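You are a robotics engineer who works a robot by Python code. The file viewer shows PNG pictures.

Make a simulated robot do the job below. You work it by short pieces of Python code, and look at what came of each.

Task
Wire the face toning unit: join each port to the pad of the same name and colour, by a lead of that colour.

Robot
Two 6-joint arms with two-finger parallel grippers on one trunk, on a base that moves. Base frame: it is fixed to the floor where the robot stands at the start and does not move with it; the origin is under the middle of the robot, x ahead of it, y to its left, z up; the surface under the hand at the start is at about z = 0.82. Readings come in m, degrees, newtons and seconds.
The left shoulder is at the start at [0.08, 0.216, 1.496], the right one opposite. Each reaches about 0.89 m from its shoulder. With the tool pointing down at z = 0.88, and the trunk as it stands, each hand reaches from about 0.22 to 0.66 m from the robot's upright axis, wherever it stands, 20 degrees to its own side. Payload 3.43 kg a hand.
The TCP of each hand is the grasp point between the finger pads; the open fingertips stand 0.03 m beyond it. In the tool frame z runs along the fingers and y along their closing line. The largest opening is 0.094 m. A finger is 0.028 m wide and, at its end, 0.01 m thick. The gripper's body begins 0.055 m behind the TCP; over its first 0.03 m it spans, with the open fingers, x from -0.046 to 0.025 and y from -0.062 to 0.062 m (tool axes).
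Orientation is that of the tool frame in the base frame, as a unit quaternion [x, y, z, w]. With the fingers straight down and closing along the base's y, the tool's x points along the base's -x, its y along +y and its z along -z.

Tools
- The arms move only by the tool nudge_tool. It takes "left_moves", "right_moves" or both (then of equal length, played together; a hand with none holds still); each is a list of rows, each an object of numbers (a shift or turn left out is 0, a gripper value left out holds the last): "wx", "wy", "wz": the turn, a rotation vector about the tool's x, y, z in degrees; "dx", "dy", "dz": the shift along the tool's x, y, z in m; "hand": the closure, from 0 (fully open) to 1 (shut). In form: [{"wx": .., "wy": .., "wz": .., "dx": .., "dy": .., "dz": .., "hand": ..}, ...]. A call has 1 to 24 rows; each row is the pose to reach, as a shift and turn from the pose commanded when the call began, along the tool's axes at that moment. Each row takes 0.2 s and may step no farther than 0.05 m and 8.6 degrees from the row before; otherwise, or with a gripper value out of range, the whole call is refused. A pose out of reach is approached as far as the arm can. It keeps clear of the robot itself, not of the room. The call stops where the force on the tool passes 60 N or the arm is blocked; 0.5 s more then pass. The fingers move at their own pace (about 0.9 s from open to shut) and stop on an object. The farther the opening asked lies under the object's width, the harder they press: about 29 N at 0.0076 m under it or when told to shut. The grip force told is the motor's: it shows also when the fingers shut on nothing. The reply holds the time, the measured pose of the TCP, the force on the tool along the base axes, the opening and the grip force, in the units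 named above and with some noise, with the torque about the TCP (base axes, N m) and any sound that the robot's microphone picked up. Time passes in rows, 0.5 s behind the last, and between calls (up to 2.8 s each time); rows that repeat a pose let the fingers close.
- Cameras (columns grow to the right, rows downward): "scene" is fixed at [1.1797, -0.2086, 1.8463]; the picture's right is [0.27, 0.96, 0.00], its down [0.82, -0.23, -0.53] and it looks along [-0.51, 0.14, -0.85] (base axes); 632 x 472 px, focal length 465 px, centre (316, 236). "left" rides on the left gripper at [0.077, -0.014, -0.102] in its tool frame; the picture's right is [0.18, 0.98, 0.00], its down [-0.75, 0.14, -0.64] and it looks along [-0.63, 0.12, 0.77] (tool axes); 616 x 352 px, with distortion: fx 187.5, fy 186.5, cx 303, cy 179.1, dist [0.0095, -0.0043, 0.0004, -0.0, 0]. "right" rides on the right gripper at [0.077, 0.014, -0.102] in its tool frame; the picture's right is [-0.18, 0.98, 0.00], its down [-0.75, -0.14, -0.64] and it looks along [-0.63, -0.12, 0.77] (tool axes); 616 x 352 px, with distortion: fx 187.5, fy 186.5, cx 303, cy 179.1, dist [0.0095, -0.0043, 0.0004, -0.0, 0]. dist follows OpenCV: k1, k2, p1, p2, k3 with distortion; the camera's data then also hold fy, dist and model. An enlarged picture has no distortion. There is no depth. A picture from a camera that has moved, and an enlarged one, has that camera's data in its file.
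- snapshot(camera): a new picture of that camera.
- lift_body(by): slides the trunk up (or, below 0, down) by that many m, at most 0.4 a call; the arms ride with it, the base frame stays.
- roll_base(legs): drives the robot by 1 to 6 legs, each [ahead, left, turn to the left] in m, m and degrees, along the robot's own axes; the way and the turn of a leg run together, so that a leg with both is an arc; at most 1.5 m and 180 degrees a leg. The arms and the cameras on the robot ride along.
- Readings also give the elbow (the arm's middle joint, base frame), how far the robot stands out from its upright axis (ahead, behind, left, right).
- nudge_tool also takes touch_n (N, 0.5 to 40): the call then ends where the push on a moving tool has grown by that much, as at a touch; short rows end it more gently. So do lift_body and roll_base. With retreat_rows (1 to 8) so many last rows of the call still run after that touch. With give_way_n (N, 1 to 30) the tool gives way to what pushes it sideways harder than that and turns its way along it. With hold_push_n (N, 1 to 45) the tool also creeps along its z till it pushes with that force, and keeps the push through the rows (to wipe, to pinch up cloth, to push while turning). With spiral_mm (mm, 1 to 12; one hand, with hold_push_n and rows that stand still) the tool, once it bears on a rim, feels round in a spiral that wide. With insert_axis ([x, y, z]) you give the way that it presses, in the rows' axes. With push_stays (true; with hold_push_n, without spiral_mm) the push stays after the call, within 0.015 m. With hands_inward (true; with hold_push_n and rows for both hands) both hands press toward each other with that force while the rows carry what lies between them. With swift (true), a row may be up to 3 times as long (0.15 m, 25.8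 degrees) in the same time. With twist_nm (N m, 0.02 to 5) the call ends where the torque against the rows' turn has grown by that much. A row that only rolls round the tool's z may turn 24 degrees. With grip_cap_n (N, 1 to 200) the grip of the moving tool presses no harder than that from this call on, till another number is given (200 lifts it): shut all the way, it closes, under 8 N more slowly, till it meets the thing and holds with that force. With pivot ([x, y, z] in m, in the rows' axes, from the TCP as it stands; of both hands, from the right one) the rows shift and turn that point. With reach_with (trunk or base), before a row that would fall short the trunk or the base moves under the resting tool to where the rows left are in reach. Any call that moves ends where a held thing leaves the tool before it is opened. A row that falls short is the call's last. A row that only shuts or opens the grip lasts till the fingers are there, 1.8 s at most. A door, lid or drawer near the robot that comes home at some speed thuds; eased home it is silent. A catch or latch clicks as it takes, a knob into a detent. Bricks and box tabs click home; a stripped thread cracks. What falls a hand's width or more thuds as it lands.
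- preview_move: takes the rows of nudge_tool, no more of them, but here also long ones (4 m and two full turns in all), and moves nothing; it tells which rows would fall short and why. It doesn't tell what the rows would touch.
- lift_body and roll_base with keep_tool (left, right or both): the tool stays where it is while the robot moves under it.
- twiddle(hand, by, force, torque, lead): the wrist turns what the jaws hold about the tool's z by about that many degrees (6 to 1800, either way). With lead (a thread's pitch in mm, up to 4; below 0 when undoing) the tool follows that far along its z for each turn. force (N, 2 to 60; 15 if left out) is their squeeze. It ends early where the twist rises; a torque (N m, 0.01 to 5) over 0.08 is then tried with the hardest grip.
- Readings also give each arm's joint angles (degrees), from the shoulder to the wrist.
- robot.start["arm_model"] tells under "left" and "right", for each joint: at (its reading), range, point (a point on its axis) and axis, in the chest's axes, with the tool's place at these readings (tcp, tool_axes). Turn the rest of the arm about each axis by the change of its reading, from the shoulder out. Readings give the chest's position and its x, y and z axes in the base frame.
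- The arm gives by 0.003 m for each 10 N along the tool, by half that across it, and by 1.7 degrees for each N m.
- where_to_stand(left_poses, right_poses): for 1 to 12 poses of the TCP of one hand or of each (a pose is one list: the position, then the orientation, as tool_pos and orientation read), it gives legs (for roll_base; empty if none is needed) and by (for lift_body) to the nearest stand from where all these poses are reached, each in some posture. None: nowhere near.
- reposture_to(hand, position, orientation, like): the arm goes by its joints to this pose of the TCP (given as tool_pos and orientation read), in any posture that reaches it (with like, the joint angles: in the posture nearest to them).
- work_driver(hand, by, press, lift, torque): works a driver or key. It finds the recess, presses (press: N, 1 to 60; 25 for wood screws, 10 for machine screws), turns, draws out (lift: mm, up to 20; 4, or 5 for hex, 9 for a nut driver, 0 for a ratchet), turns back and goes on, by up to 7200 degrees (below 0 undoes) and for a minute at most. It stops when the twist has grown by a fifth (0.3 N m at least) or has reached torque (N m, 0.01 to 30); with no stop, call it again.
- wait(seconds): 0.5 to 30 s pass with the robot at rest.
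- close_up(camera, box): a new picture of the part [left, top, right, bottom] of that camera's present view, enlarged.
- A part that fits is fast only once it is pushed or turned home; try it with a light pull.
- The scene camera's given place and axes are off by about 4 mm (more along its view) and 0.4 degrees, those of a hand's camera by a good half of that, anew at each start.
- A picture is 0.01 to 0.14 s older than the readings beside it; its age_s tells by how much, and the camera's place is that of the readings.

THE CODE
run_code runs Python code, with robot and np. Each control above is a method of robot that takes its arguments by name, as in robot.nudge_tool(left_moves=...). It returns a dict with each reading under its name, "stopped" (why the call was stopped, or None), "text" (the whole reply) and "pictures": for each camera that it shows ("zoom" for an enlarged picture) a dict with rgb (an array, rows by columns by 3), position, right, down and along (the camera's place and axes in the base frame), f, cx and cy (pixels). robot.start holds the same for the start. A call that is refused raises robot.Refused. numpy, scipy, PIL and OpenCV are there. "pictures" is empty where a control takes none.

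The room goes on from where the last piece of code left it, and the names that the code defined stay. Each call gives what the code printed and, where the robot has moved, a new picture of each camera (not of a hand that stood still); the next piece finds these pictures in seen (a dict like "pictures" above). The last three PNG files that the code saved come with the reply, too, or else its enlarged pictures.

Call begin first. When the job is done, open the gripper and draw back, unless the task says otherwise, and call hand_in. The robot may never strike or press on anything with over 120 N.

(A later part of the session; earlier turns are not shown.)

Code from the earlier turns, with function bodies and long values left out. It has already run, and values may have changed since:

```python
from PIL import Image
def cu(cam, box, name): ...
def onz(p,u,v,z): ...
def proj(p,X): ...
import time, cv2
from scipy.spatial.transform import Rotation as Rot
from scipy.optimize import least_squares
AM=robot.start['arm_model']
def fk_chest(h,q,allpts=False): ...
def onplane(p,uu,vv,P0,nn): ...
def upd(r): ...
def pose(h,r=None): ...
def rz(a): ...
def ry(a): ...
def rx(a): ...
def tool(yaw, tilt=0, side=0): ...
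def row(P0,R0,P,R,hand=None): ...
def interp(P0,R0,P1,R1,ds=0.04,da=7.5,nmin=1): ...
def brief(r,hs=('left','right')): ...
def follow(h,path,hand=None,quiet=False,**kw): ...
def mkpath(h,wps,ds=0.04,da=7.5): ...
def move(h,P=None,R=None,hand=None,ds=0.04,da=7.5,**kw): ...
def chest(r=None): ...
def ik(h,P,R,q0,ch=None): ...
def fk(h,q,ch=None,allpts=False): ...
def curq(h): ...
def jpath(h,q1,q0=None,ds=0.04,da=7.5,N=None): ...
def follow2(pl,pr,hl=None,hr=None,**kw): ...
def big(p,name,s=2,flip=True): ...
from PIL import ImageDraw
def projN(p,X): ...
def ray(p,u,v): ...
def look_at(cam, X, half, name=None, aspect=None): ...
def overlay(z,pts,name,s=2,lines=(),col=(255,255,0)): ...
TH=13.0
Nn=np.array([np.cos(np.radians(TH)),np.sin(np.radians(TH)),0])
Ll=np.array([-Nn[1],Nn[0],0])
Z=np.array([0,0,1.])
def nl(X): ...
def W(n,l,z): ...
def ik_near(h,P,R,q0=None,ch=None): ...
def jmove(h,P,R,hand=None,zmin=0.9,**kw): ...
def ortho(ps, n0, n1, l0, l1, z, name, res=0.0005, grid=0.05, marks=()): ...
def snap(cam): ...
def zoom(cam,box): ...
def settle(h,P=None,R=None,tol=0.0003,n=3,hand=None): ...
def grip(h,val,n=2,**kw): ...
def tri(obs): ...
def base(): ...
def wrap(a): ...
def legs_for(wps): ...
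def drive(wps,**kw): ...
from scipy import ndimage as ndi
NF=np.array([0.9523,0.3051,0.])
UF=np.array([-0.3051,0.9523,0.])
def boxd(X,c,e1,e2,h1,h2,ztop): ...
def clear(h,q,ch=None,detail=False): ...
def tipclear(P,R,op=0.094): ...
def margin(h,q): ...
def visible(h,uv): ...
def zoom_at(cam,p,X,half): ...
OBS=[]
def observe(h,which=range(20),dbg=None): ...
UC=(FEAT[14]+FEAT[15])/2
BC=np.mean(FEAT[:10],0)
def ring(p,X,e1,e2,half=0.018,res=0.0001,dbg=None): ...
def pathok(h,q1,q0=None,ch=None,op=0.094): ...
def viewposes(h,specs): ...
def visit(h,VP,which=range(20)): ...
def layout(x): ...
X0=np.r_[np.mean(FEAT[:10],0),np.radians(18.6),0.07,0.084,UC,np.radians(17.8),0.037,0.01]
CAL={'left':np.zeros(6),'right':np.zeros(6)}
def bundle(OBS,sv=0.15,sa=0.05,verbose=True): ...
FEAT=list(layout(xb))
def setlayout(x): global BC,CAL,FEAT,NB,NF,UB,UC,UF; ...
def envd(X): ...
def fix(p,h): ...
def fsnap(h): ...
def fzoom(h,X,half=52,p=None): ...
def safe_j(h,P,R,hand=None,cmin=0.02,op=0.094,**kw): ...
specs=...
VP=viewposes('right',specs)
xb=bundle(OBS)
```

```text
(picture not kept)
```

```python
xb=bundle(OBS,sv=0.8,sa=0.08)
views=sorted({(o['h'],o['view']) for o in OBS})
for v,c in zip(views,xb[24:].reshape(-1,6)):
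    o=[a for a in OBS if (a['h'],a['view'])==v]
    print(v,len(o),np.round(nl(o[0]['P']),2),np.round(nl(c[:3])*1000,2),np.round(np.degrees(c[3:]),2))
# check: camera pose against tool pose
for o in OBS[::9]:
    print(o['h'],o['R'].T@(o['o']-o['P']),np.degrees(Rot.from_matrix(o['R'].T@o['Rc']).as_euler('xyz')))
```

```text
layout [ 0.8443  0.0661  0.8481  0.339   0.0698  0.0838  0.5931 -0.0661  0.8609  0.3318  0.0369  0.0109] 
 sd mm [0.2829 0.2355 0.866  1.3717 0.1922 0.2319 0.6698 0.5081 0.8575 1.5846 0.1058 0.0763]
yaws [19.426  19.0118]
L [-4.3185  1.1189  2.4008] [-0.0605 -0.1866 -0.1086] sd [0.3436 0.7083 0.6246] [0.0703 0.0732 0.0561]
R [-1.5266 -0.431   0.4969] [ 0.0415  0.1369 -0.3225] sd [0.3061 0.6826 0.63  ] [0.048  0.0672 0.0541]
rms 0.029999297904618333 max 0.11264064997374706
view corr mm 3.1392456807819804 deg 0.09254774389121861
('left', 135.0) 5 [ 0.66 -0.28  0.92] [-0.92 -0.26  0.37] [-0.01  0.01  0.01]
('left', 137.0) 2 [ 0.65 -0.1   0.92] [ 0.07 -0.55  0.  ] [-0.   -0.    0.01]
('left', 138.7) 5 [ 0.75 -0.12  0.93] [-0.84 -0.17  0.03] [-0.06 -0.01 -0.03]
('left', 140.1) 5 [ 0.82 -0.15  0.93] [-0.2   0.69  0.84] [0.03 0.01 0.04]
('left', 145.3) 2 [ 0.8  -0.12  0.92] [-1.95  0.6  -0.1 ] [0.   0.02 0.02]
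('left', 149.0) 5 [ 0.8  -0.2   0.93] [-0.89  0.1  -0.37] [ 0.01 -0.02 -0.03]
('left', 156.7) 3 [ 0.8  -0.15  0.92] [-0.62 -0.09  0.27] [-0.02 -0.01 -0.04]
('left', 160.3) 7 [ 0.79 -0.12  0.93] [-0.27 -0.12  0.23] [ 0.04 -0.05  0.03]
('right', 170.8) 5 [ 0.8 -0.   1. ] [ 0.21 -0.07  0.14] [-0.01 -0.    0.06]
('right', 172.7) 3 [ 0.68 -0.04  0.92] [ 0.68 -0.01 -0.86] [ 0.   -0.03 -0.  ]
('right', 174.2) 2 [ 0.68 -0.12  0.92] [ 0.75 -0.27  0.07] [-0.02 -0.01  0.04]
('right', 175.6) 4 [ 0.74 -0.08  0.93] [ 0.52 -0.47  0.63] [ 0.01 -0.01  0.06]
('right', 177.8) 7 [ 0.83 -0.1   0.93] [-0.32 -0.18 -0.84] [0.03 0.03 0.01]
('right', 179.5) 5 [ 0.8  -0.16  0.93] [0.42 0.34 0.01] [ 0.01 -0.   -0.  ]
('right', 182.3) 6 [ 0.82 -0.12  0.92] [ 0.39 -0.86  0.73] [-0.    0.04 -0.09]
('right', 186.0) 5 [ 0.85 -0.08  0.92] [ 3.01 -0.9  -0.21] [-0.01 -0.04 -0.02]
('right', 190.2) 8 [ 0.8  -0.16  0.93] [ 0.02  0.61 -0.76] [ 0.02  0.01 -0.01]
('right', 195.3) 6 [ 0.82 -0.08  0.92] [0.06 0.99 0.58] [-0.    0.01 -0.01]
('right', 197.1) 6 [ 0.8  -0.06  0.93] [ 0.64  0.58 -0.85] [-0.02  0.02  0.01]
left [ 0.0789 -0.0137 -0.1014] [-39.9537   0.0585  79.4534]
left [ 0.0771 -0.0144 -0.1026] [-39.8578  -0.0042  79.4181]
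left [ 0.0746 -0.014  -0.103 ] [-40.1367   0.1518  79.4531]
left [ 0.0772 -0.0154 -0.1021] [-39.9287   0.2233  79.4688]
right [ 0.0749  0.014  -0.1022] [-39.9376  -0.0356 100.6169]
right [ 0.0762  0.0149 -0.1027] [-39.9219  -0.019  100.6405]
right [ 0.0764  0.0144 -0.1046] [-39.9058   0.0721 100.6632]
right [ 0.0764  0.0142 -0.1027] [-39.9577   0.0341 100.5981]
right [ 0.0744  0.0151 -0.1035] [-39.9259  -0.0791 100.7114]
right [ 0.0771  0.0144 -0.1019] [-39.9547   0.0368 100.5843]
right [ 0.0759  0.015  -0.1033] [-39.8804  -0.0281 100.6257]
at 197 s; pictures: none, as the robot has not moved
```

```python
r=safe_j('right',W(0.80,-0.06,0.94),tool(TH+180,10))
log=[]
for k in range(14):
    r=upd(robot.wait(seconds=0.5)); log.append([r['time_s']]+list(nl(r['right_tool_pos']))+list(nl(r['chest position']))+list(nl(r['left_tool_pos'])))
log=np.array(log); print(np.c_[log[:,0],(log[:,1:]-log[-1,1:])*1000])
s=robot.snapshot(camera='right'); print(s.keys()); print(s['text'])
```

```text
t=200.3 stop=None
 right p=[0.7922, 0.1218, 0.9401] F=[0.4, 1.0, 0.0] M=[0.0, 0.04, -0.02] open=0.0942 grip=0.0 q=[-39.4, 21.2, 0.0, 86.5, -6.1, -99.9, 38.0]
[[200.8      0.       0.       0.       0.0225   0.0974   0.       0.       0.       0.1   ]
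 [201.3      0.0974  -0.0225   0.       0.       0.       0.       0.       0.       0.1   ]
 [201.8      0.       0.       0.       0.       0.      -0.1      0.       0.       0.    ]
 [202.3     -0.0225  -0.0974   0.       0.       0.      -0.1      0.       0.       0.    ]
 [202.9      0.       0.       0.       0.       0.      -0.1      0.       0.       0.    ]
 [203.4      0.       0.       0.       0.       0.       0.       0.       0.       0.    ]
 [203.9      0.       0.       0.       0.       0.       0.       0.       0.       0.    ]
 [204.4      0.       0.       0.       0.       0.       0.       0.       0.       0.    ]
 [204.9      0.       0.       0.       0.       0.       0.       0.       0.       0.    ]
 [205.4      0.       0.       0.       0.       0.       0.       0.       0.       0.    ]
 [205.9      0.       0.       0.       0.       0.       0.       0.       0.       0.    ]
 [206.4      0.       0.       0.       0.       0.      -0.1      0.       0.       0.    ]
 [206.9      0.       0.       0.       0.       0.       0.       0.       0.       0.    ]
 [207.4      0.       0.       0.       0.       0.       0.       0.       0.       0.    ]]
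dict_keys(['stopped', 'text', 'taken', 'pictures'])
taken
at 207 s; pictures: scene, right
```

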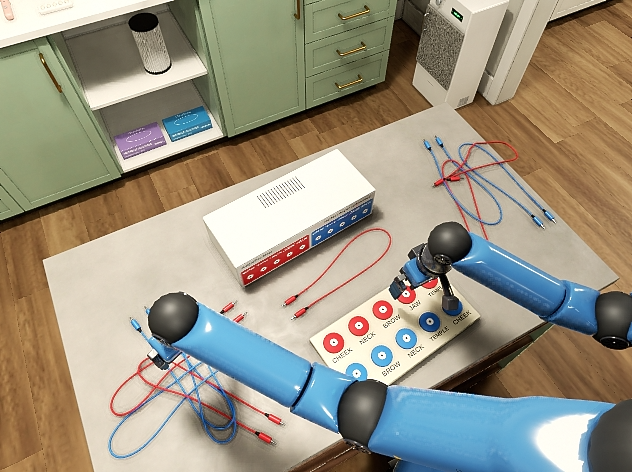

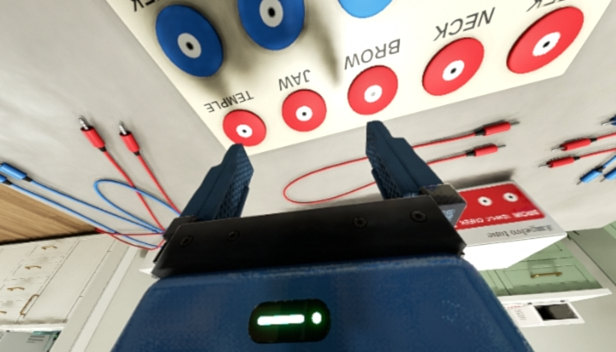

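```python
MOUNT={}
for h in ('left','right'):
    os_=[o for o in OBS if o['h']==h]
    MOUNT[h]=(np.array([0.077,-0.014 if h=='left' else 0.014,-0.102]),Rot.from_matrix(np.array([o['R'].T@o['Rc'] for o in os_])).mean().as_matrix())
OBS2=[]
for o in OBS:
    a=dict(o); a['o']=o['P']+o['R']@MOUNT[o['h']][0]; a['Rc']=o['R']@MOUNT[o['h']][1]; OBS2.append(a)
x2=bundle(OBS2,sv=0.8,sa=0.08)
for v,c in zip(views,x2[24:].reshape(-1,6)):
    o=[a for a in OBS if (a['h'],a['view'])==v]
    print(v,len(o),np.round(nl(o[0]['P']),2),np.round(nl(c[:3])*1000,2),np.round(np.degrees(c[3:]),2), np.round(nl(o[0]['o']-o[0]['P']-o[0]['R']@MOUNT[v[0]][0])*1000,2))
for k in range(3):
    p=snap('right'); P,R=pose('right'); print(R.T@(p['position']-P))
```

```text
layout [ 0.8438  0.0662  0.8476  0.3377  0.0698  0.0838  0.5925 -0.0655  0.8603  0.3307  0.0369  0.0108] 
 sd mm [0.2635 0.2297 0.8298 1.3544 0.1913 0.2308 0.654  0.504  0.82   1.5678 0.1052 0.0761]
yaws [19.3476 18.9449]
L [-4.4899  0.7711  2.6698] [-0.0248 -0.2635 -0.0715] sd [0.3329 0.6642 0.613 ] [0.0698 0.0725 0.0557]
R [-0.9785  0.8174  0.7947] [ 0.0556  0.0719 -0.277 ] sd [0.3072 0.6254 0.6119] [0.048  0.0665 0.0537]
rms 0.02915871466167766 max 0.10911893138445747
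view corr mm 1.2142394024969294 deg 0.11692100983070897
('left', 135.0) 5 [ 0.66 -0.28  0.92] [ 0.08 -0.36 -0.43] [-0.01 -0.01 -0.  ] [ 1.77 -0.33 -0.91]
('left', 137.0) 2 [ 0.65 -0.1   0.92] [ 0.03  0.25 -0.42] [ 0.01 -0.01  0.  ] [ 0.1   1.06 -0.59]
('left', 138.7) 5 [ 0.75 -0.12  0.93] [-0.81  0.46  0.4 ] [-0.01  0.   -0.04] [0.33 0.45 0.48]
('left', 140.1) 5 [ 0.82 -0.15  0.93] [ 0.88  0.08 -0.47] [ 0.05  0.02 -0.02] [ 1.64 -0.78 -1.41]
('left', 145.3) 2 [ 0.8  -0.12  0.92] [ 1.04 -0.2   0.12] [ 0.   -0.01 -0.02] [ 2.28 -1.29  0.12]
('left', 149.0) 5 [ 0.8  -0.2   0.93] [ 0.08 -0.16 -0.1 ] [0.01 0.05 0.04] [ 1.17 -0.68  0.35]
('left', 156.7) 3 [ 0.8  -0.15  0.92] [-0.14 -0.27  0.37] [-0.02 -0.01 -0.02] [ 1.04 -0.77  0.18]
('left', 160.3) 7 [ 0.79 -0.12  0.93] [ 0.09 -0.01  0.21] [-0.02  0.04  0.06] [ 1.37  0.26 -0.05]
('right', 170.8) 5 [ 0.8 -0.   1. ] [-1.12  0.53 -0.29] [0.01 0.01 0.06] [-1.91 -0.    0.95]
('right', 172.7) 3 [ 0.68 -0.04  0.92] [ 0.17  0.2  -0.58] [ 0.01 -0.01 -0.02] [-1.64 -0.49  1.46]
('right', 174.2) 2 [ 0.68 -0.12  0.92] [ 0.29 -0.18  0.24] [-0.02 -0.    0.02] [-2.01 -0.63  0.98]
('right', 175.6) 4 [ 0.74 -0.08  0.93] [ 0.47 -0.72  0.31] [ 0.02 -0.01  0.05] [-0.83 -0.85  0.73]
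('right', 177.8) 7 [ 0.83 -0.1   0.93] [ 0.19 -0.3   0.57] [-0.04  0.02 -0.02] [-0.16 -0.45  2.64]
('right', 179.5) 5 [ 0.8  -0.16  0.93] [-0.51  0.92 -0.15] [0.01 0.01 0.05] [-1.03  0.04  1.22]
('right', 182.3) 6 [ 0.82 -0.12  0.92] [ 0.15 -0.2   0.36] [ 0.   -0.01 -0.07] [ 0.14 -0.63  0.65]
('right', 186.0) 5 [ 0.85 -0.08  0.92] [ 0.05 -0.26  0.98] [-0.01 -0.01 -0.03] [-1.15  0.38  2.06]
('right', 190.2) 8 [ 0.8  -0.16  0.93] [-0.2   0.04  0.22] [ 0.03  0.04 -0.12] [ 0.49 -1.79  2.55]
('right', 195.3) 6 [ 0.82 -0.08  0.92] [-0.52  0.05 -0.44] [-0.    0.04  0.02] [-0.41 -0.16 -0.09]
('right', 197.1) 6 [ 0.8  -0.06  0.93] [-0.28  0.19 -0.89] [-0.01 -0.02  0.01] [-1.04 -0.06  1.68]
[ 0.0759  0.0149 -0.1032]
[ 0.0759  0.0149 -0.1032]
[ 0.0759  0.0149 -0.1032]
at 207 s; pictures: none, as the robot has not moved
```

```python
setlayout(x2)
CAMT={}
for h in ('left','right'):
    c=CAL[h]; t,Rm=MOUNT[h]; CAMT[h]=(t+Rm@c[:3],Rm@Rot.from_rotvec(c[3:]).as_matrix()); print(h,CAMT[h][0])
def fix(p,h):
    P,R=pose(h); q=dict(p); q['position']=P+R@CAMT[h][0]; q['right'],q['down'],q['along']=(R@CAMT[h][1]).T; q['P']=P; q['R']=R; return q
def colmask(rgb,col):
    im=rgb.astype(float); r_,g,b=im[...,0],im[...,1],im[...,2]
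    if col=='red': return (r_>1.55*g+6)&(r_>1.4*b+6)
    return (b>1.35*r_+12)&(g>1.1*r_+4)
PR,PL=0.0065,0.026
def cylpts(C,a,r_,L):
    e1=np.cross(a,[0.123,0.2,0.97]); e1/=np.linalg.norm(e1); e2=np.cross(a,e1); t=np.linspace(0,2*np.pi,48,endpoint=False)[:,None]
    c=r_*(np.cos(t)*e1+np.sin(t)*e2); return np.r_[C+a*L/2+c,C-a*L/2+c]
PH=np.linspace(0,2*np.pi,48,endpoint=False); DIRS=np.c_[np.cos(PH),np.sin(PH)]
def bodyblob(p,C,col):
    m=colmask(p['rgb'],col); uv=projN(p,C); sc=p['f']/((C-p['position'])@p['along'])
    m=cv2.morphologyEx(m.astype(np.uint8),cv2.MORPH_CLOSE,np.ones((5,5),np.uint8))
    k=int(sc*0.0075)|1; core=cv2.morphologyEx(m,cv2.MORPH_OPEN,cv2.getStructuringElement(cv2.MORPH_ELLIPSE,(k,k)))
    lab,n=ndi.label(core)
    if n==0: return None
    cs=np.array(ndi.center_of_mass(core,lab,range(1,n+1)))[:,::-1]; i=np.argmin(np.linalg.norm(cs-uv,axis=1))+1
    k2=int(sc*0.003)|1; b=(cv2.dilate((lab==i).astype(np.uint8),cv2.getStructuringElement(cv2.MORPH_ELLIPSE,(k2,k2)))>0)&(m>0)
    v,u=np.nonzero(b); return np.c_[u,v],sc
def fitplug(ps,C0,yaw0,col,free=()):
    # returns body centre and pin direction; free may hold 'z','pitch','r','L'
    C0=np.array(C0,float); bl=[bodyblob(p,C0,col) for p in ps]; sup=[(b[0]@DIRS.T).max(0)+0.3 for b in bl]
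    c1=np.mean([onz(p,*b[0].mean(0),C0[2]) for p,b in zip(ps,bl)],0)
    base_=dict(z=C0[2],pitch=0.,r=PR,L=PL)
    def un(x):
        d=dict(base_); d.update(dict(zip(free,x[3:]))); a=np.array([np.cos(x[2])*np.cos(d['pitch']),np.sin(x[2])*np.cos(d['pitch']),np.sin(d['pitch'])])
        return np.array([x[0],x[1],d['z']]),a,d
    def res(x):
        C,a,d=un(x); pts=cylpts(C,a,d['r'],d['L'])
        return np.concatenate([((projN(p,pts)@DIRS.T).max(0)-s)/b[1]*1000 for p,s,b in zip(ps,sup,bl)])
    s=least_squares(res,np.r_[c1[:2],np.radians(yaw0),[base_[k] for k in free]],x_scale=np.r_[1e-3,1e-3,0.05,[0.05 if k=='pitch' else 1e-3 for k in free]],loss='soft_l1',f_scale=0.2)
    C,a,d=un(s.x); return C,a,d,float(np.sqrt(np.mean(s.fun**2)))
PIN=0.014
def drawplug(p,C,a,name,extra=(),s=1):
    im=Image.fromarray(p['rgb']); im=im.resize((im.width*s,im.height*s),Image.LANCZOS); d=ImageDraw.Draw(im); T=lambda X:(projN(p,np.array(X,float))+0.5)*s-0.5
    for pts in (cylpts(C,a,PR,PL),):
        hull=cv2.convexHull(T(pts).astype(np.float32))[:,0]; d.line([tuple(q) for q in hull]+[tuple(hull[0])],fill=(0,255,0))
    for X,c in [(C+a*(PL/2+PIN-0.002),(255,255,0))]+[(e,(255,0,255)) for e in extra]:
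        u,v=T(X); d.line([u-5,v,u+5,v],fill=c); d.line([u,v-5,u,v+5],fill=c)
    if name: im.save(name+'.png')
    return np.array(im)
Ca=np.array([0.7204+0.003,-0.1446-0.01,0.8265]); Cb=Ca+np.array([0.036,0.017,0])
r=safe_j('right',W(0.70,-0.13,0.92),tool(TH-90,10)); upd(robot.wait(seconds=0.5))
pa=fzoom('right',(Ca+Cb)/2,60)
r=safe_j('right',W(0.68,-0.21,0.90),tool(TH-140,20)); upd(robot.wait(seconds=0.5))
pb=fzoom('right',(Ca+Cb)/2,75)
Image.fromarray(np.vstack([pa['rgb'],pb['rgb']])).save('a.png')
```

```text
left [ 0.0739 -0.018  -0.1004]
right [ 0.0761  0.0128 -0.1019]
t=210.6 stop=None
 right p=[0.7125, 0.03, 0.9198] F=[0.2, 0.4, -0.1] M=[0.04, 0.0, -0.01] open=0.0942 grip=0.0 q=[-34.1, 49.3, 0.0, 33.7, 8.4, -77.8, -57.1]
Traceback (most recent call last):
  File "code37", line 51, in <module>
    r=safe_j('right',W(0.68,-0.21,0.90),tool(TH-140,20)); upd(robot.wait(seconds=0.5))
  File "code32", line 18, in safe_j
    q=ik_near(h,P,R); assert q is not None,'no ik'
                             ^^^^^^^^^^^^^
AssertionError: no ik
at 211 s; pictures: scene, right, 297_zoom.png
```

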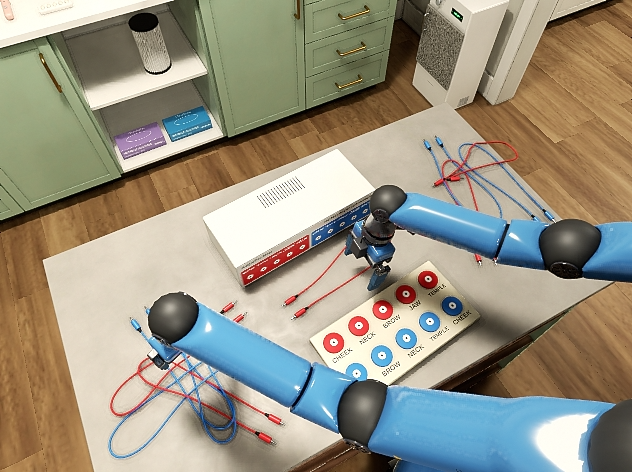

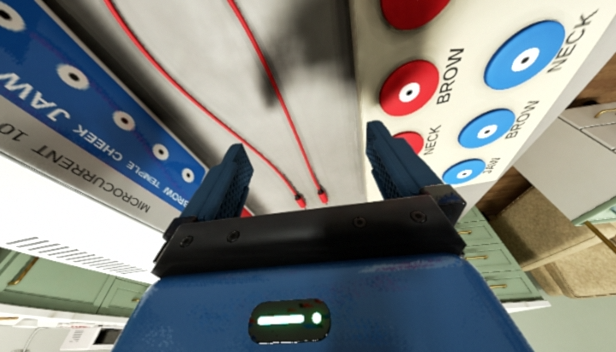

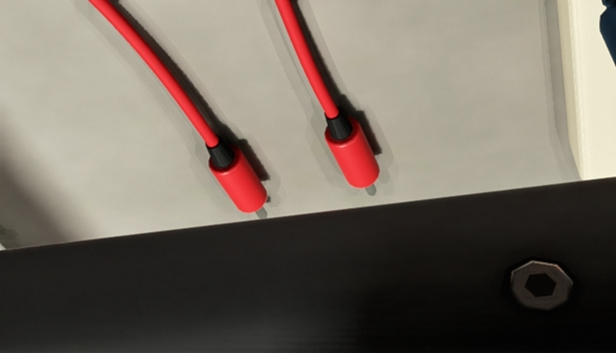

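```python
def rodr(ax,a):
    x,y,z=ax; c,s=np.cos(a),np.sin(a); C=1-c
    return np.array([[c+x*x*C,x*y*C-z*s,x*z*C+y*s],[y*x*C+z*s,c+y*y*C,y*z*C-x*s],[z*x*C-y*s,z*y*C+x*s,c+z*z*C]])
AMN={h:dict(ax=[np.array(a)/max(np.linalg.norm(a),1e-9) for a in AM[h]['axis']],pt=np.array(AM[h]['point']),at=np.array(AM[h]['at']),tcp=np.array(AM[h]['tcp']),Rt=np.array(AM[h]['tool_axes']).T) for h in AM}
def fk_chest(h,q,allpts=False):
    m=AMN[h]; R=np.eye(3); t=np.zeros(3); pts=[]
    for i in range(7):
        p=m['pt'][i]; pts.append(R@p+t)
        if i==2: continue
        Ri=rodr(m['ax'][i],np.radians(q[i]-m['at'][i])); t=R@(p-Ri@p)+t; R=R@Ri
    P=R@m['tcp']+t; Rt=R@m['Rt']
    return (P,Rt,pts) if allpts else (P,Rt)
GEO={}
for h in AM:
    P,R,pts=fk_chest(h,[0,0,0,0,0,0,0],True); u_=pts[3]-pts[1]; f_=pts[5]-pts[3]
    GEO[h]=dict(S=pts[1],L1=np.linalg.norm(u_),L2=np.linalg.norm(f_),o1=np.arctan2(u_[0],-u_[2]),o2=np.arctan2(f_[0],-f_[2]),R0=R,sg=1 if h=='left' else -1)
def aik(h,P,R,ch=None):
    cp,C=ch or chest(); g=GEO[h]; Pc=C.T@(P-cp); Rc=C.T@R; d=Pc-0.205*Rc[:,2]-g['S']; out=[]
    rg=np.array(AM[h]['range'])
    for back in (0,1):
        az=np.arctan2(d[1],d[0])+np.pi*back; az=(az+np.pi)%(2*np.pi)-np.pi; rr=np.hypot(d[0],d[1])*(1-2*back); D=np.hypot(rr,d[2])
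        c=(D*D-g['L1']**2-g['L2']**2)/(2*g['L1']*g['L2'])
        if abs(c)>1: return []
        e=np.arccos(c); t1=np.arctan2(rr,-d[2])-np.arctan2(g['L2']*np.sin(e),g['L1']+g['L2']*np.cos(e))
        q2=t1-g['o1']; q4=t1+e-g['o2']-q2
        M=(rodr([0,0,1],az)@rodr([0,-1,0],q2+q4)).T@Rc@g['R0'].T   # = Rz(s q5) Ry(-q6) Rz(s q7)
        for sb in (1,-1):
            b=sb*np.arccos(np.clip(M[2,2],-1,1)); a=np.arctan2(sb*M[1,2],sb*M[0,2]); c7=np.arctan2(sb*M[2,1],-sb*M[2,0])
            q=np.degrees([g['sg']*az,q2,0,q4,g['sg']*a,-b,g['sg']*c7])
            if np.all(q>=rg[:,0]-1e-6) and np.all(q<=rg[:,1]+1e-6): out.append(q)
    return out
for h in ('left','right'):
    for q in ([20,30,0,70,40,-80,100],[-20,10,0,100,-140,60,-30]):
        print(h,aik(h,*fk(h,q)))
def ik_near(h,P,R,q0=None,ch=None):
    q0=curq(h) if q0 is None else np.array(q0,float); s=aik(h,np.array(P,float),R,ch)
    return min(s,key=lambda q:np.abs(q-q0).sum()) if s else None
def mkch(n,l,hd,z): return (W(n,l,z),rz(hd+TH))
def grasp_pose(C,psi,theta,gap=0.0,front=0.002):
    # theta>0: hand leans back over the cord with its camera on top; theta<=0: camera on the cord side, hand leaning back by -theta
    a=np.array([np.cos(np.radians(psi)),np.sin(np.radians(psi)),0])
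    R=tool(psi+180,-theta) if theta>0 else tool(psi,-theta)
    cs=np.array([[-0.014,0,0.03],[0.014,0,0.03]])@R.T
    P=np.array([C[0],C[1],0])+a*(PL/2-front-(cs@a).max()); P[2]=C[2]-PR+gap-cs[:,2].min()
    return P,R
def score(h,poses,ch,q0=None):
    best=None
    for q in aik(h,*poses[0],ch):
        qs=[q]; ok=True
        for P,R in poses[1:]:
            qq=ik_near(h,P,R,qs[-1],ch)
            if qq is None or np.abs(qq-qs[-1]).max()>50: ok=False; break
            qs.append(qq)
        if not ok: continue
        m=min(min(margin(h,a),a[3]-12.5-8,abs(a[5])-5) for a in qs); c=min(min(v+(0.02 if k=='hand' else 0) for k,v in clear(h,a,ch,True).items()) for a in qs)
        sc=min(m/15,1)+min(c/0.035,1)-(10 if (m<3 or c<0.015) else 0)
        if best is None or sc>best[0]: best=(sc,m,c,qs)
    return best
def search(h,poses,ns=(1.285,),ls=None,hds=(-180,),zs=np.arange(1.1,1.505,0.05),top=6):
    out=[]; ls=[base()[1]] if ls is None else ls
    for n in ns:
        for l in ls:
            for hd in hds:
                for z in zs:
                    b=score(h,poses,mkch(n,l,hd,z))
                    if b: out.append((b[0],n,l,hd,z,b[1],b[2],b[3]))
    out.sort(key=lambda t:-t[0])
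    for o in out[:top]: print(h,'sc %.2f base %.2f %.2f %.0f z %.2f margin %.0f clear %.3f'%o[:7],np.round(o[7][0]))
    return out
def up(PRp,dz): return (PRp[0]+Z*dz,PRp[1])
g=grasp_pose(Cb,-71,55); print(nl(g[0]))
o=search('left',[g,up(g,0.08)])
g=grasp_pose(Ca,-71,0); o=search('left',[g,up(g,0.08)],top=3)
```

```text
left [array([ 20.0136,  29.9843,   0.    ,  70.0136,  40.025 , -79.9885,  99.9738]), array([  20.0136,   29.9843,    0.    ,   70.0136, -139.975 ,   79.9885,  -80.0262])]
left [array([-19.9819,   9.989 ,   0.    , 100.0074,  40.0171, -59.98  , 149.966 ]), array([ -19.9819,    9.989 ,    0.    ,  100.0074, -139.9829,   59.98  ,  -30.034 ])]
right [array([ 19.9747,  29.9831,   0.    ,  70.0481,  40.0109, -79.9923, 100.0347]), array([  19.9747,   29.9831,    0.    ,   70.0481, -139.9891,   79.9923,  -79.9653])]
right [array([-19.9929,   9.9998,   0.    , 100.0296,  40.0014, -59.9965, 150.0014]), array([ -19.9929,    9.9998,    0.    ,  100.0296, -139.9986,   59.9965,  -29.9986])]
[ 0.7067 -0.2834  0.8487]
left sc 1.58 base 1.28 0.03 -180 z 1.35 margin 10 clear 0.032 [ -8.  30.   0.  50. -53. -95. -74.]
left sc 1.39 base 1.28 0.03 -180 z 1.40 margin 7 clear 0.032 [ -8.  37.   0.  28. -53. -86. -62.]
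left sc 1.26 base 1.28 0.03 -180 z 1.30 margin 5 clear 0.032 [  -8.   28.    0.   63.  -54. -102.  -83.]
left sc -9.01 base 1.28 0.03 -180 z 1.25 margin 1 clear 0.032 [  -8.   28.    0.   72.  -56. -107.  -91.]
left sc 2.00 base 1.28 0.03 -180 z 1.40 margin 15 clear 0.053 [ 13.  35.   0.  49.   0. -84.  83.]
left sc 1.54 base 1.28 0.03 -180 z 1.45 margin 8 clear 0.053 [ 13.  41.   0.  29.   0. -70.  83.]
left sc 1.48 base 1.28 0.03 -180 z 1.35 margin 7 clear 0.053 [ 13.  33.   0.  61.   0. -94.  83.]
at 211 s; pictures: none, as the robot has not moved
```

```python
def park(h):
    q=np.array([25,50,0,85,0,-110,0.]); c=pathok(h,q); assert c>0.02,c
    return follow(h,jpath(h,q),quiet=True)
r=move('right',W(0.76,-0.08,1.0),tool(TH-120,10)); park('right')
def trunk(z):
    by=z-chest()[0][2]
    if abs(by)<0.005: return
    cp,C=chest()
    for h in ('left','right'):
        ch=(cp+Z*by,C); assert min(clear(h,curq(h),ch),tipclear(*fk(h,curq(h),ch)))>0.03,h
    upd(robot.lift_body(by=float(by)))
trunk(1.36)
g=grasp_pose(Cb,-71,55)
r=safe_j('left',W(0.74,-0.34,0.95),tool(TH+180,10),hand=0.65); upd(robot.wait(seconds=0.5))
pa=fzoom('left',(Ca+Cb)/2,60)
r=safe_j('left',*up(g,0.05),op=0.033); upd(robot.wait(seconds=0.5))
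pb=fzoom('left',Cb,52)
Image.fromarray(np.vstack([pa['rgb'],pb['rgb']])).save('a.png')
```

```text
t=212.6 stop=None
 right p=[0.7591, 0.0934, 0.999] F=[0.5, 0.8, -0.3] M=[0.0, 0.01, 0.02] open=0.0942 grip=0.0 q=[-34.5, 29.6, 0.0, 83.8, 4.5, -103.9, -24.4]
t=220.2 stop=None
 left p=[0.7984, -0.1637, 0.9492] F=[0.2, 0.3, -0.5] M=[0.02, -0.01, -0.03] open=0.0329 grip=0.2 q=[19.7, 19.8, 0.0, 98.3, 3.5, -108.4, -18.4]
t=225.1 stop=None
 left p=[0.7519, -0.1185, 0.8976] F=[0.0, 0.8, 0.2] M=[-0.03, 0.01, 0.0] open=0.0329 grip=0.1 q=[-7.6, 28.7, 0.0, 59.3, -54.1, -100.4, -80.5]
at 226 s; pictures: scene, right, left, a.png
```

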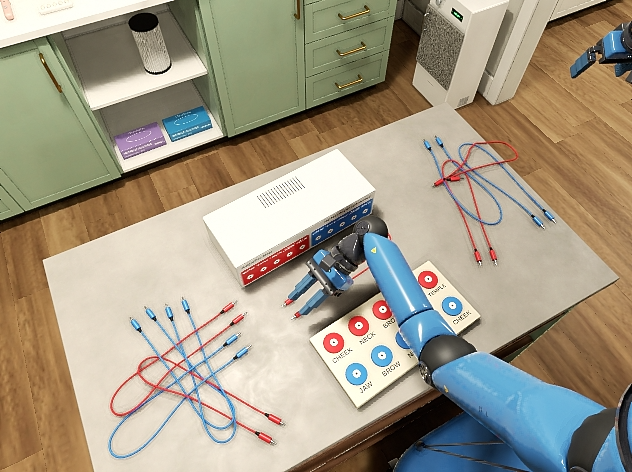

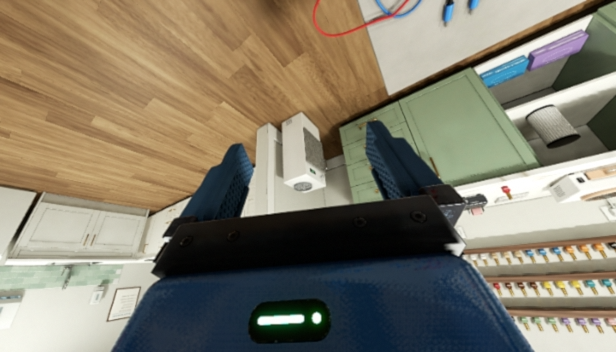

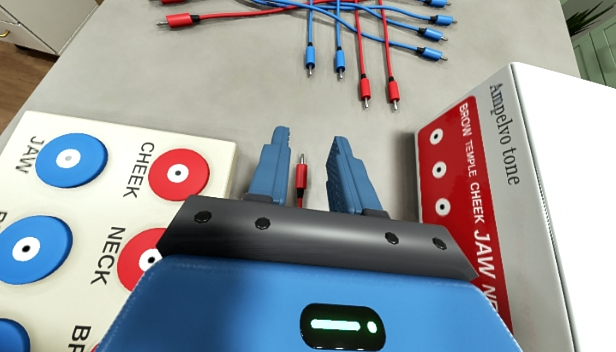

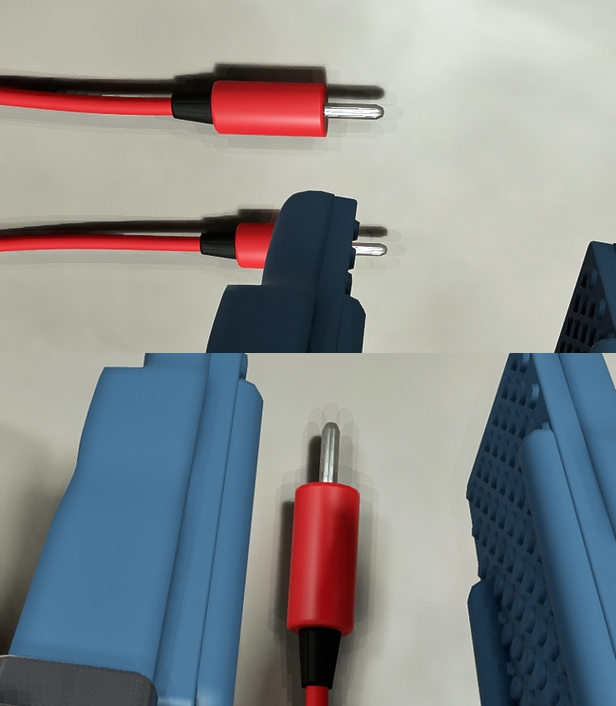

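```python
for ps in ([pa],[pb]): print(fitplug(ps,Cb,-71,'red',free=('r','L')))
C,a,d,e=fitplug([pa,pb],Cb,-71,'red',free=('z','pitch','r','L')); print(C,a,d,e)
print(tri([(pa,383,112),(pb,331,422-353)]), tri([(pa,325,111),(pb,329,487-353)]))
t1=onz(pa,383,112,0.826); print((t1-C)@a)
Image.fromarray(np.vstack([drawplug(pa,C,a,None),drawplug(pb,C,a,None)])).save('a.png')
```

```text
(array([ 0.7555, -0.1324,  0.8265]), array([ 0.3876, -0.9218,  0.    ]), {'z': np.float64(0.8265), 'pitch': 0.0, 'r': np.float64(0.00585827042124868), 'L': np.float64(0.025650585140399047)}, 0.14692161974349005)
(array([ 0.7545, -0.1338,  0.8265]), array([ 0.3801, -0.925 ,  0.    ]), {'z': np.float64(0.8265), 'pitch': 0.0, 'r': np.float64(0.00579573922419114), 'L': np.float64(0.025547785037224907)}, 0.09837702182806887)
[ 0.7549 -0.1331  0.8261] [ 0.367  -0.9302  0.0044] {'z': np.float64(0.826103234414971), 'pitch': np.float64(0.004378761562966799), 'r': np.float64(0.006080752417562937), 'L': np.float64(0.025180988898486936)} 0.6488862262374864
(array([ 0.765 , -0.1577,  0.8265]), [0.0007132792747576268, 0.0007132792747577382]) (array([ 0.7599, -0.1453,  0.8274]), [0.0010642179562213624, 0.00106421795622144])
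0.02608235275027014
at 226 s; pictures: a.png
```

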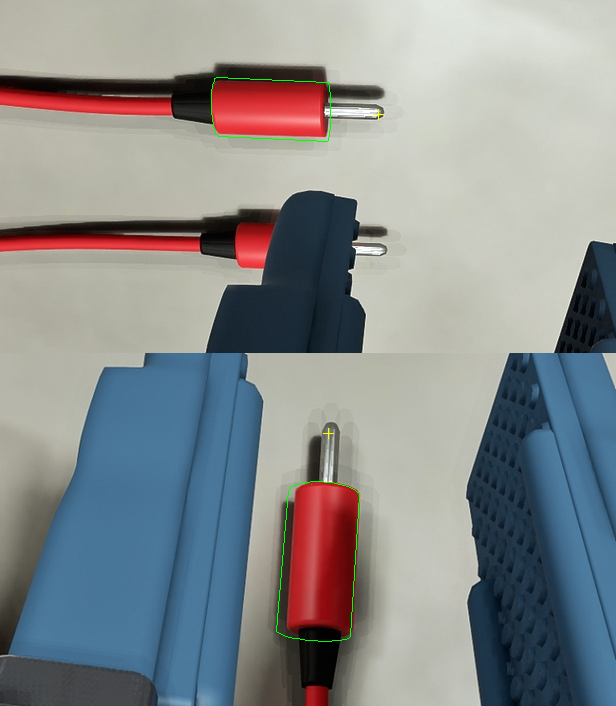

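```python
PR=0.006; ZP=0.826
def ang(a): return float(np.degrees(np.arctan2(a[1],a[0])))
def rel(h,d,R=None,rows=1,hold=1,hand=None,**kw):
    # shift the commanded pose by d (base axes)
    P0,R0=pose(h); R1=R0 if R is None else R; d=np.array(d,float)
    rs=[row(P0,R0,P,Rr,hand) for P,Rr in interp(P0,R0,P0+d,R1,nmin=rows)]
    return upd(robot.nudge_tool(**{h+'_moves':rs+[rs[-1]]*hold},**kw))
def fine(h,P,R,tol=0.0005,n=3):
    for k in range(n):
        P0,R0=pose(h); ea=np.degrees(Rot.from_matrix(R0.T@R).magnitude())
        if np.linalg.norm(P0-P)<tol and ea<0.4: break
        rel(h,P-P0,R if ea>0.25 else None,hold=2)
    return (pose(h)[0]-P)*1000
C,a,d,e=fitplug([pb],[Cb[0],Cb[1],ZP],-71,'red'); print(C,ang(a),e)
g=grasp_pose(C,ang(a),55,front=0.0015)
r=move('left',*up(g,0.006),ds=0.012); print(fine('left',*up(g,0.006)))
r=rel('left',[0,0,-0.009],rows=9,hold=0,touch_n=2.5); brief(r,['left']); print((pose('left')[0]-g[0])*1000)
r=upd(robot.wait(seconds=0.5)); brief(r,['left'])
pc=fzoom('left',C,52); drawplug(pc,C,a,'a')
z=look_at('scene',C+[0,-0.0,0.02],50,'b')
```

```text
[ 0.7545 -0.134   0.826 ] -67.53052912754362 0.26665150634151435
t=226.9 stop=None
 left p=[0.7474, -0.1136, 0.8568] F=[-0.1, -0.2, 0.2] M=[0.0, 0.0, -0.01] open=0.0329 grip=0.0 q=[-7.8, 34.2, 0.0, 42.5, -51.9, -96.0, -69.5]
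[-0.0647  1.294   0.3246]
t=231.2 stop=stopped in row 9 (left hand): the force on the tool changed by as much as was asked; the commanded pose now lies on the row's line, as far along as the tool got
 left p=[0.7462, -0.1147, 0.8488] F=[-0.3, -0.7, 0.3] M=[-0.03, 0.01, 0.0] open=0.0329 grip=0.1 q=[-7.7, 36.6, 0.0, 36.5, -51.6, -94.1, -66.5]
[-0.2647 -0.206   0.1246]
t=231.8 stop=None
 left p=[0.7462, -0.1147, 0.8488] F=[0.64, -0.55, 1.61] M=[-0.01, -0.02, 0.01] open=0.0330 grip=0.0 q=[-7.7, 36.6, 0.0, 36.5, -51.6, -94.1, -66.5]
at 232 s; pictures: scene, left, a.png, b.png
```

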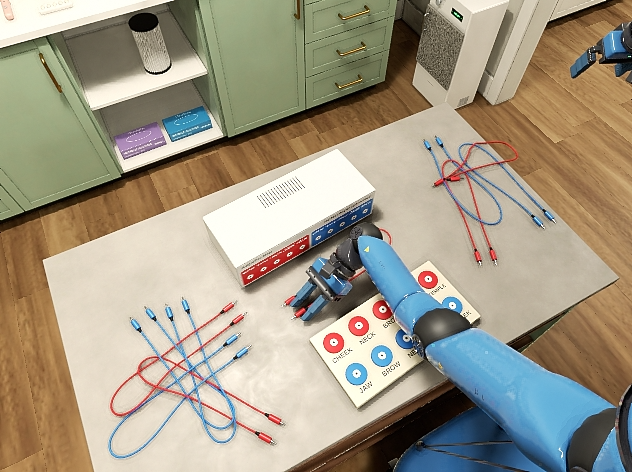

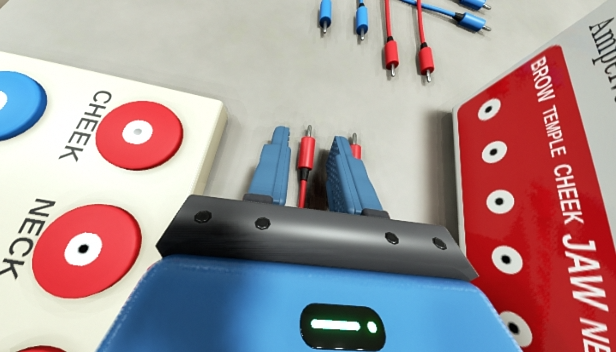

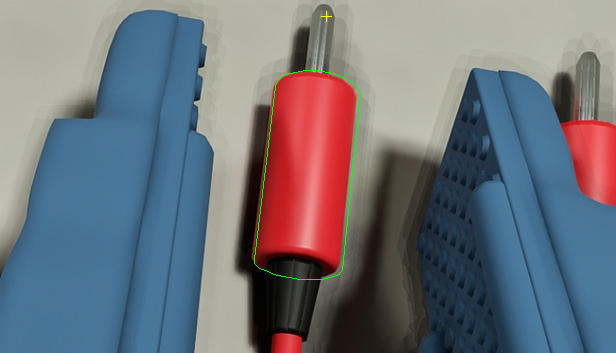

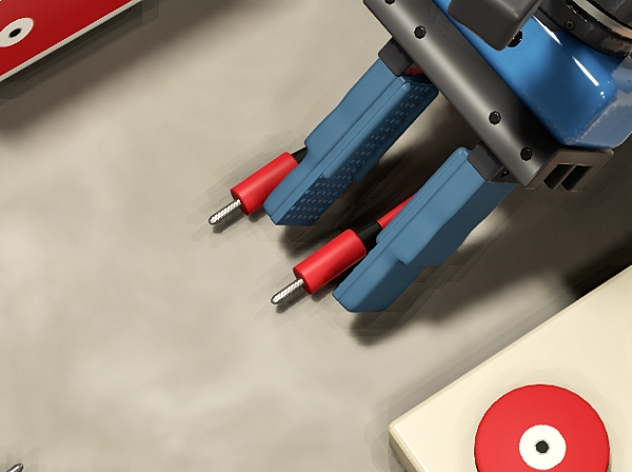

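```python
HB={'left':[258,100,361,159],'right':[252,100,355,159]}
def handpic(h): return fix(zoom(h,HB[h]),h)
r=grip('left',1.0,3); brief(r,['left']); h0=handpic('left')
r=rel('left',[0,0,0.03],rows=4); brief(r,['left']); h1=handpic('left')
r=upd(robot.wait(seconds=10)); brief(r,['left']); h2=handpic('left')
Image.fromarray(np.hstack([q['rgb'][:,130:470] for q in (h0,h1,h2)])).save('a.png')
```

```text
t=233.1 stop=None
 left p=[0.7458, -0.1144, 0.8487] F=[0.18, 0.01, 1.29] M=[-0.05, 0.03, -0.04] open=0.0106 grip=29.2 q=[-7.7, 36.6, 0.0, 36.4, -51.6, -94.1, -66.4]
t=234.8 stop=None
 left p=[0.7446, -0.1138, 0.8777] F=[-0.8, 0.6, -0.1] M=[0.01, -0.01, -0.01] open=0.0106 grip=29.5 q=[-7.7, 33.6, 0.0, 47.4, -52.3, -99.0, -72.7]
t=244.8 stop=None
 left p=[0.7446, -0.1138, 0.8777] F=[-0.01, -0.04, -0.12] M=[0.03, 0.01, -0.01] open=0.0106 grip=28.5 q=[-7.7, 33.6, 0.0, 47.4, -52.3, -99.0, -72.7]
at 245 s; pictures: scene, left, a.png
```

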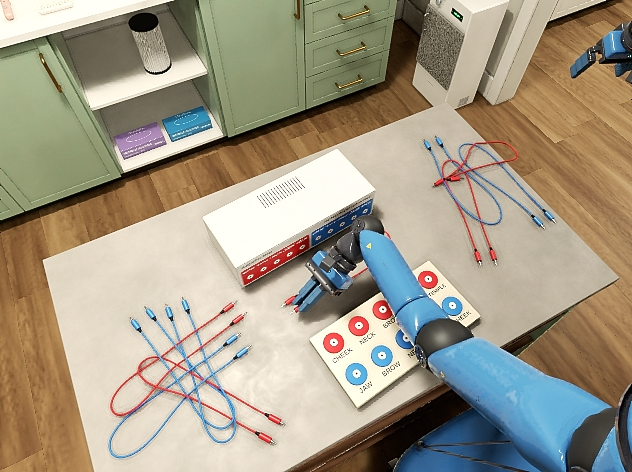

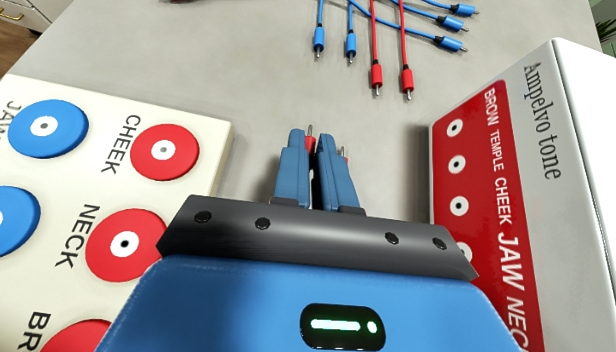

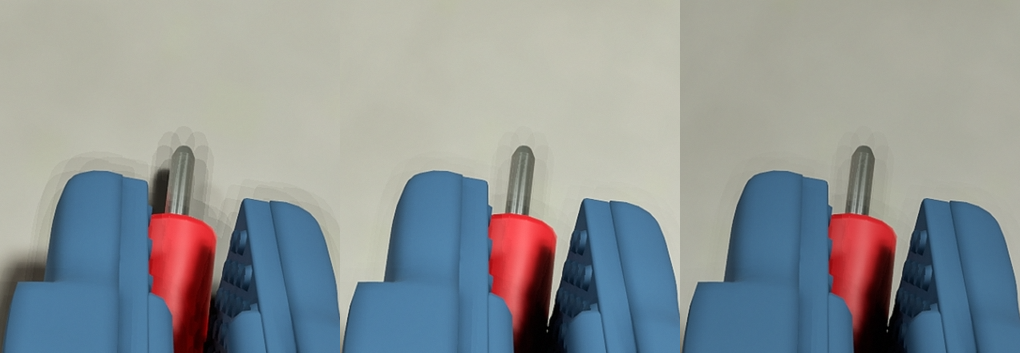

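```python
def inhand(p,uv,Rg):
    # tip in the tool frame, from its pixel; Rg: the tool's orientation when it closed on the table
    bT=Rg.T@Z; low=min(np.array([x,0,0.03])@bT for x in (-0.014,0.014))
    o,d=ray(p,*uv); o=p['R'].T@(o-p['P']); d=p['R'].T@d
    T=o+d*(low+PR-o@bT)/(d@bT)
    return T
Rg=h0['R']; aT=Rg.T@a; aT[1]=0; aT/=np.linalg.norm(aT)
tipT=inhand(h2,(313.5,146),Rg); print(tipT,aT,np.degrees(np.arctan2(aT[0],aT[2])))
def Rpad(yaw,aT): return tool(yaw,np.degrees(np.arctan2(aT[0],aT[2])))
i=1
for yw in (-30,0,30):
    R=Rpad(TH+180+yw,aT); P=FEAT[i]-R@tipT
    print(yw,R@aT); search('left',[(P+Z*0.06,R),(P-Z*0.014,R)],top=2,zs=[chest()[0][2],1.45])
R=Rpad(TH+180,aT); Pp=FEAT[i]-R@tipT
r=rel('left',[0,0,0.05],rows=4)
q=ik_near('left',Pp+Z*0.06,R); p=jpath('left',q,ds=0.02,da=5); print(pathok('left',q,op=0.012),min((a_[0]+a_[1]@tipT)[2] for a_ in p))
r=follow('left',p)
r=move('left',Pp+Z*0.012,R,ds=0.012); upd(robot.wait(seconds=0.5))
h3=handpic('left'); Image.fromarray(h3['rgb']).save('a.png')
z=look_at('scene',FEAT[i]+[0,-0.0,0.02],50,'b')
```

```text
[ 0.0091 -0.      0.0527] [0.5713 0.     0.8208] 34.838133276221825
-30 [-0.  0. -1.]
left sc 2.00 base 1.28 0.03 -180 z 1.36 margin 21 clear 0.078 [ 17.  -6.   0. 126.  25. -94. -39.]
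left sc 2.00 base 1.28 0.03 -180 z 1.45 margin 34 clear 0.078 [ 17. -10.   0. 113.  25. -79. -46.]
0 [-0. -0. -1.]
left sc 2.00 base 1.28 0.03 -180 z 1.36 margin 17 clear 0.078 [  3. -11.   0. 130.   2. -85.  -3.]
left sc 2.00 base 1.28 0.03 -180 z 1.45 margin 30 clear 0.078 [  3. -15.   0. 117.   2. -68.  -3.]
30 [-0. -0. -1.]
left sc 2.00 base 1.28 0.03 -180 z 1.36 margin 20 clear 0.078 [-11.  -7.   0. 127. -22. -92.  35.]
left sc 2.00 base 1.28 0.03 -180 z 1.45 margin 33 clear 0.078 [-11. -11.   0. 114. -23. -77.  41.]
0.0031347481524579557 0.8374310712916013
t=251.5 stop=None
 left p=[0.8489, -0.0068, 0.955] F=[-0.4, 0.6, 0.6] M=[0.02, -0.03, 0.03] open=0.0106 grip=29.4 q=[2.8, -11.1, 0.0, 130.2, 1.7, -83.9, -2.4]
t=252.7 stop=None
 left p=[0.8486, -0.0078, 0.9076] F=[-0.1, 0.3, -0.2] M=[0.01, 0.0, -0.02] open=0.0106 grip=29.4 q=[2.7, -13.3, 0.0, 123.3, 1.5, -75.2, -2.7]
at 254 s; pictures: scene, left, a.png, b.png
```

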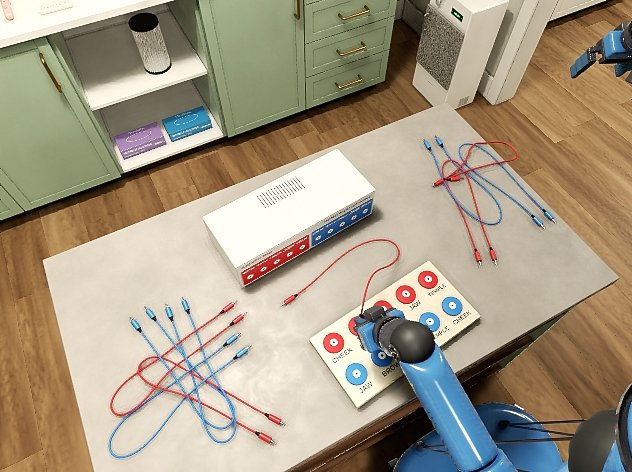

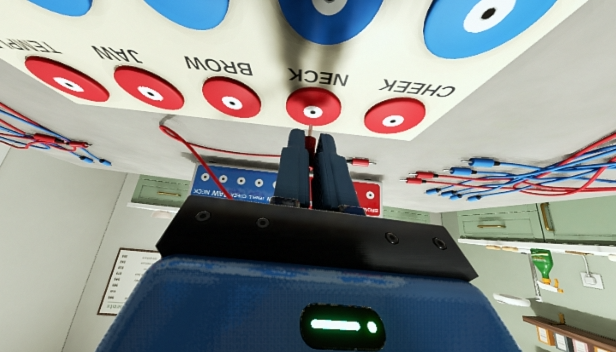

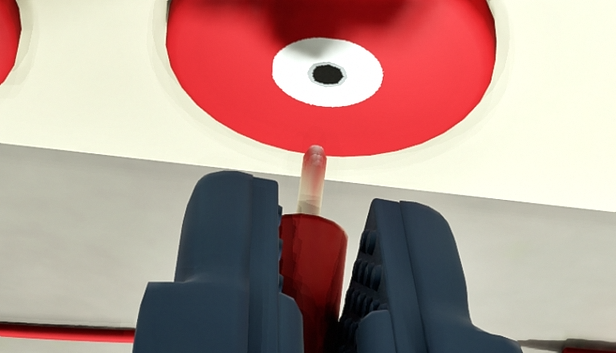

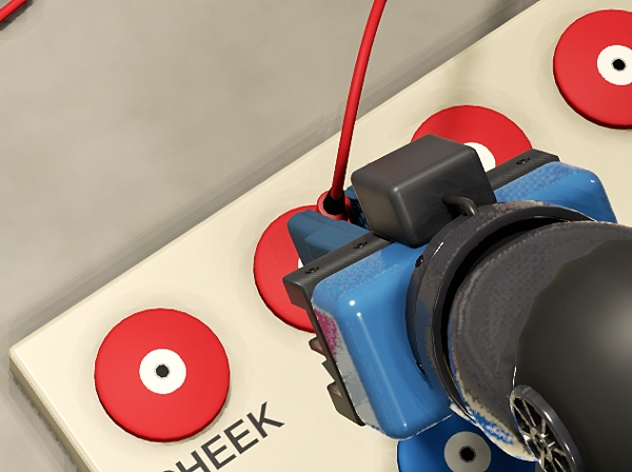

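```python
RR=0.00812
def local(h,ids,verbose=True,dbg=None):
    p=fsnap(h); ob=[]
    for i in ids:
        X=FEAT[i]; d=p['position']-X; uv=projN(p,X)
        if not (np.isfinite(uv[0]) and 5<uv[0]<610 and 8<uv[1]<300): continue
        z=fzoom(h,X,max(52,187*0.036/(-d@p['along'])),p); b=ring(z,X,UF,NF if i<10 else Z,dbg=dbg)
        if b is not None: ob.append((i,b))
    if not ob: return None,ob
    o=p['position']
    def res(x):
        out=[]
        for i,b in ob:
            nr=Z if i<10 else NF; Xt=FEAT[i]+x/1000; u_=(b[0]-o)/np.linalg.norm(b[0]-o); v=Xt-o
            out+=list((v-u_*(v@u_))*1000/(0.08 if i==ids[0] else 0.15))
            out.append((b[1]*((Xt-o)@nr)/((b[0]-o)@nr)-RR)*1000/0.06)
        return np.r_[out,x/1.5]
    s=least_squares(res,np.zeros(3),loss='soft_l1',f_scale=2)
    if verbose: print(' local',[(i,round(b[1]*1000*((FEAT[i]+s.x/1000-o)@(Z if i<10 else NF))/((b[0]-o)@(Z if i<10 else NF)),2)) for i,b in ob],'offset nlz mm',nl(s.x),'rms',round(float(np.sqrt(np.mean(s.fun**2))),2))
    return s.x/1000,ob
dl,ob=local('left',[1,0,2,3,4])
P,R=pose('left'); print('tip - hole',nl(P+R@tipT-FEAT[1]-dl)*1000,'axis',R@aT)
print(projN(h3,P+R@tipT))
```

```text
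local [(1, np.float64(8.1)), (0, np.float64(8.12)), (2, np.float64(8.12)), (3, np.float64(8.13)), (4, np.float64(8.12))] offset nlz mm [0.7687 0.2078 0.4824] rms 0.28
tip - hole [-1.4318  0.6042 11.3678] axis [ 0.0011 -0.0026 -1.    ]
[313.5 146. ]
at 258 s; pictures: 340_zoom.png, 341_zoom.png, 342_zoom.png
```

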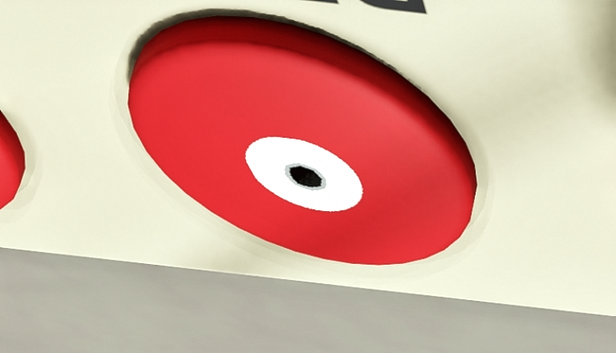

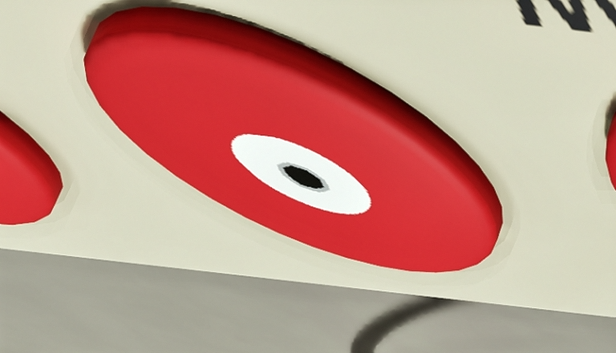

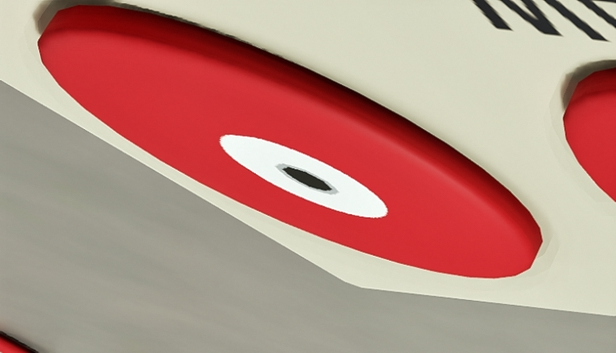

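```python
Hh=FEAT[1]+dl; R=Rpad(TH+180,aT)
print(fine('left',Hh+Z*0.003-R@tipT,R,tol=0.0004))
def tiperr(h,Hh): 
    P,R=pose(h); return nl(P+R@tipT-Hh)*1000
print(tiperr('left',Hh)); h3=handpic('left')
r=rel('left',[0,0,-0.016],rows=16,hold=0,touch_n=4); brief(r,['left']); print(tiperr('left',Hh))
r=upd(robot.wait(seconds=0.5)); brief(r,['left']); h4=handpic('left')
Image.fromarray(np.hstack([q['rgb'][:,130:470] for q in (h3,h4)])).save('a.png')
```

```text
[ 1.2206 -0.4335  0.7792]
[ 1.1165 -0.8052  3.7678]
t=265.1 stop=stopped in row 8 (left hand): the force on the tool changed by as much as was asked; the commanded pose now lies on the row's line, as far along as the tool got
 left p=[0.8502, -0.0076, 0.8939] F=[-2.0, -0.5, -0.1] M=[-0.05, 0.11, 0.01] open=0.0106 grip=28.9 q=[2.7, -14.1, 0.0, 121.4, 1.5, -72.5, -2.8]
[ 0.0508  0.2344 -2.6857]
t=265.7 stop=None
 left p=[0.8504, -0.0071, 0.8948] F=[-0.76, -0.26, -0.03] M=[-0.01, 0.01, 0.04] open=0.0106 grip=28.8 q=[2.7, -14.2, 0.0, 121.6, 1.4, -72.6, -2.8]
at 266 s; pictures: scene, left, a.png
```

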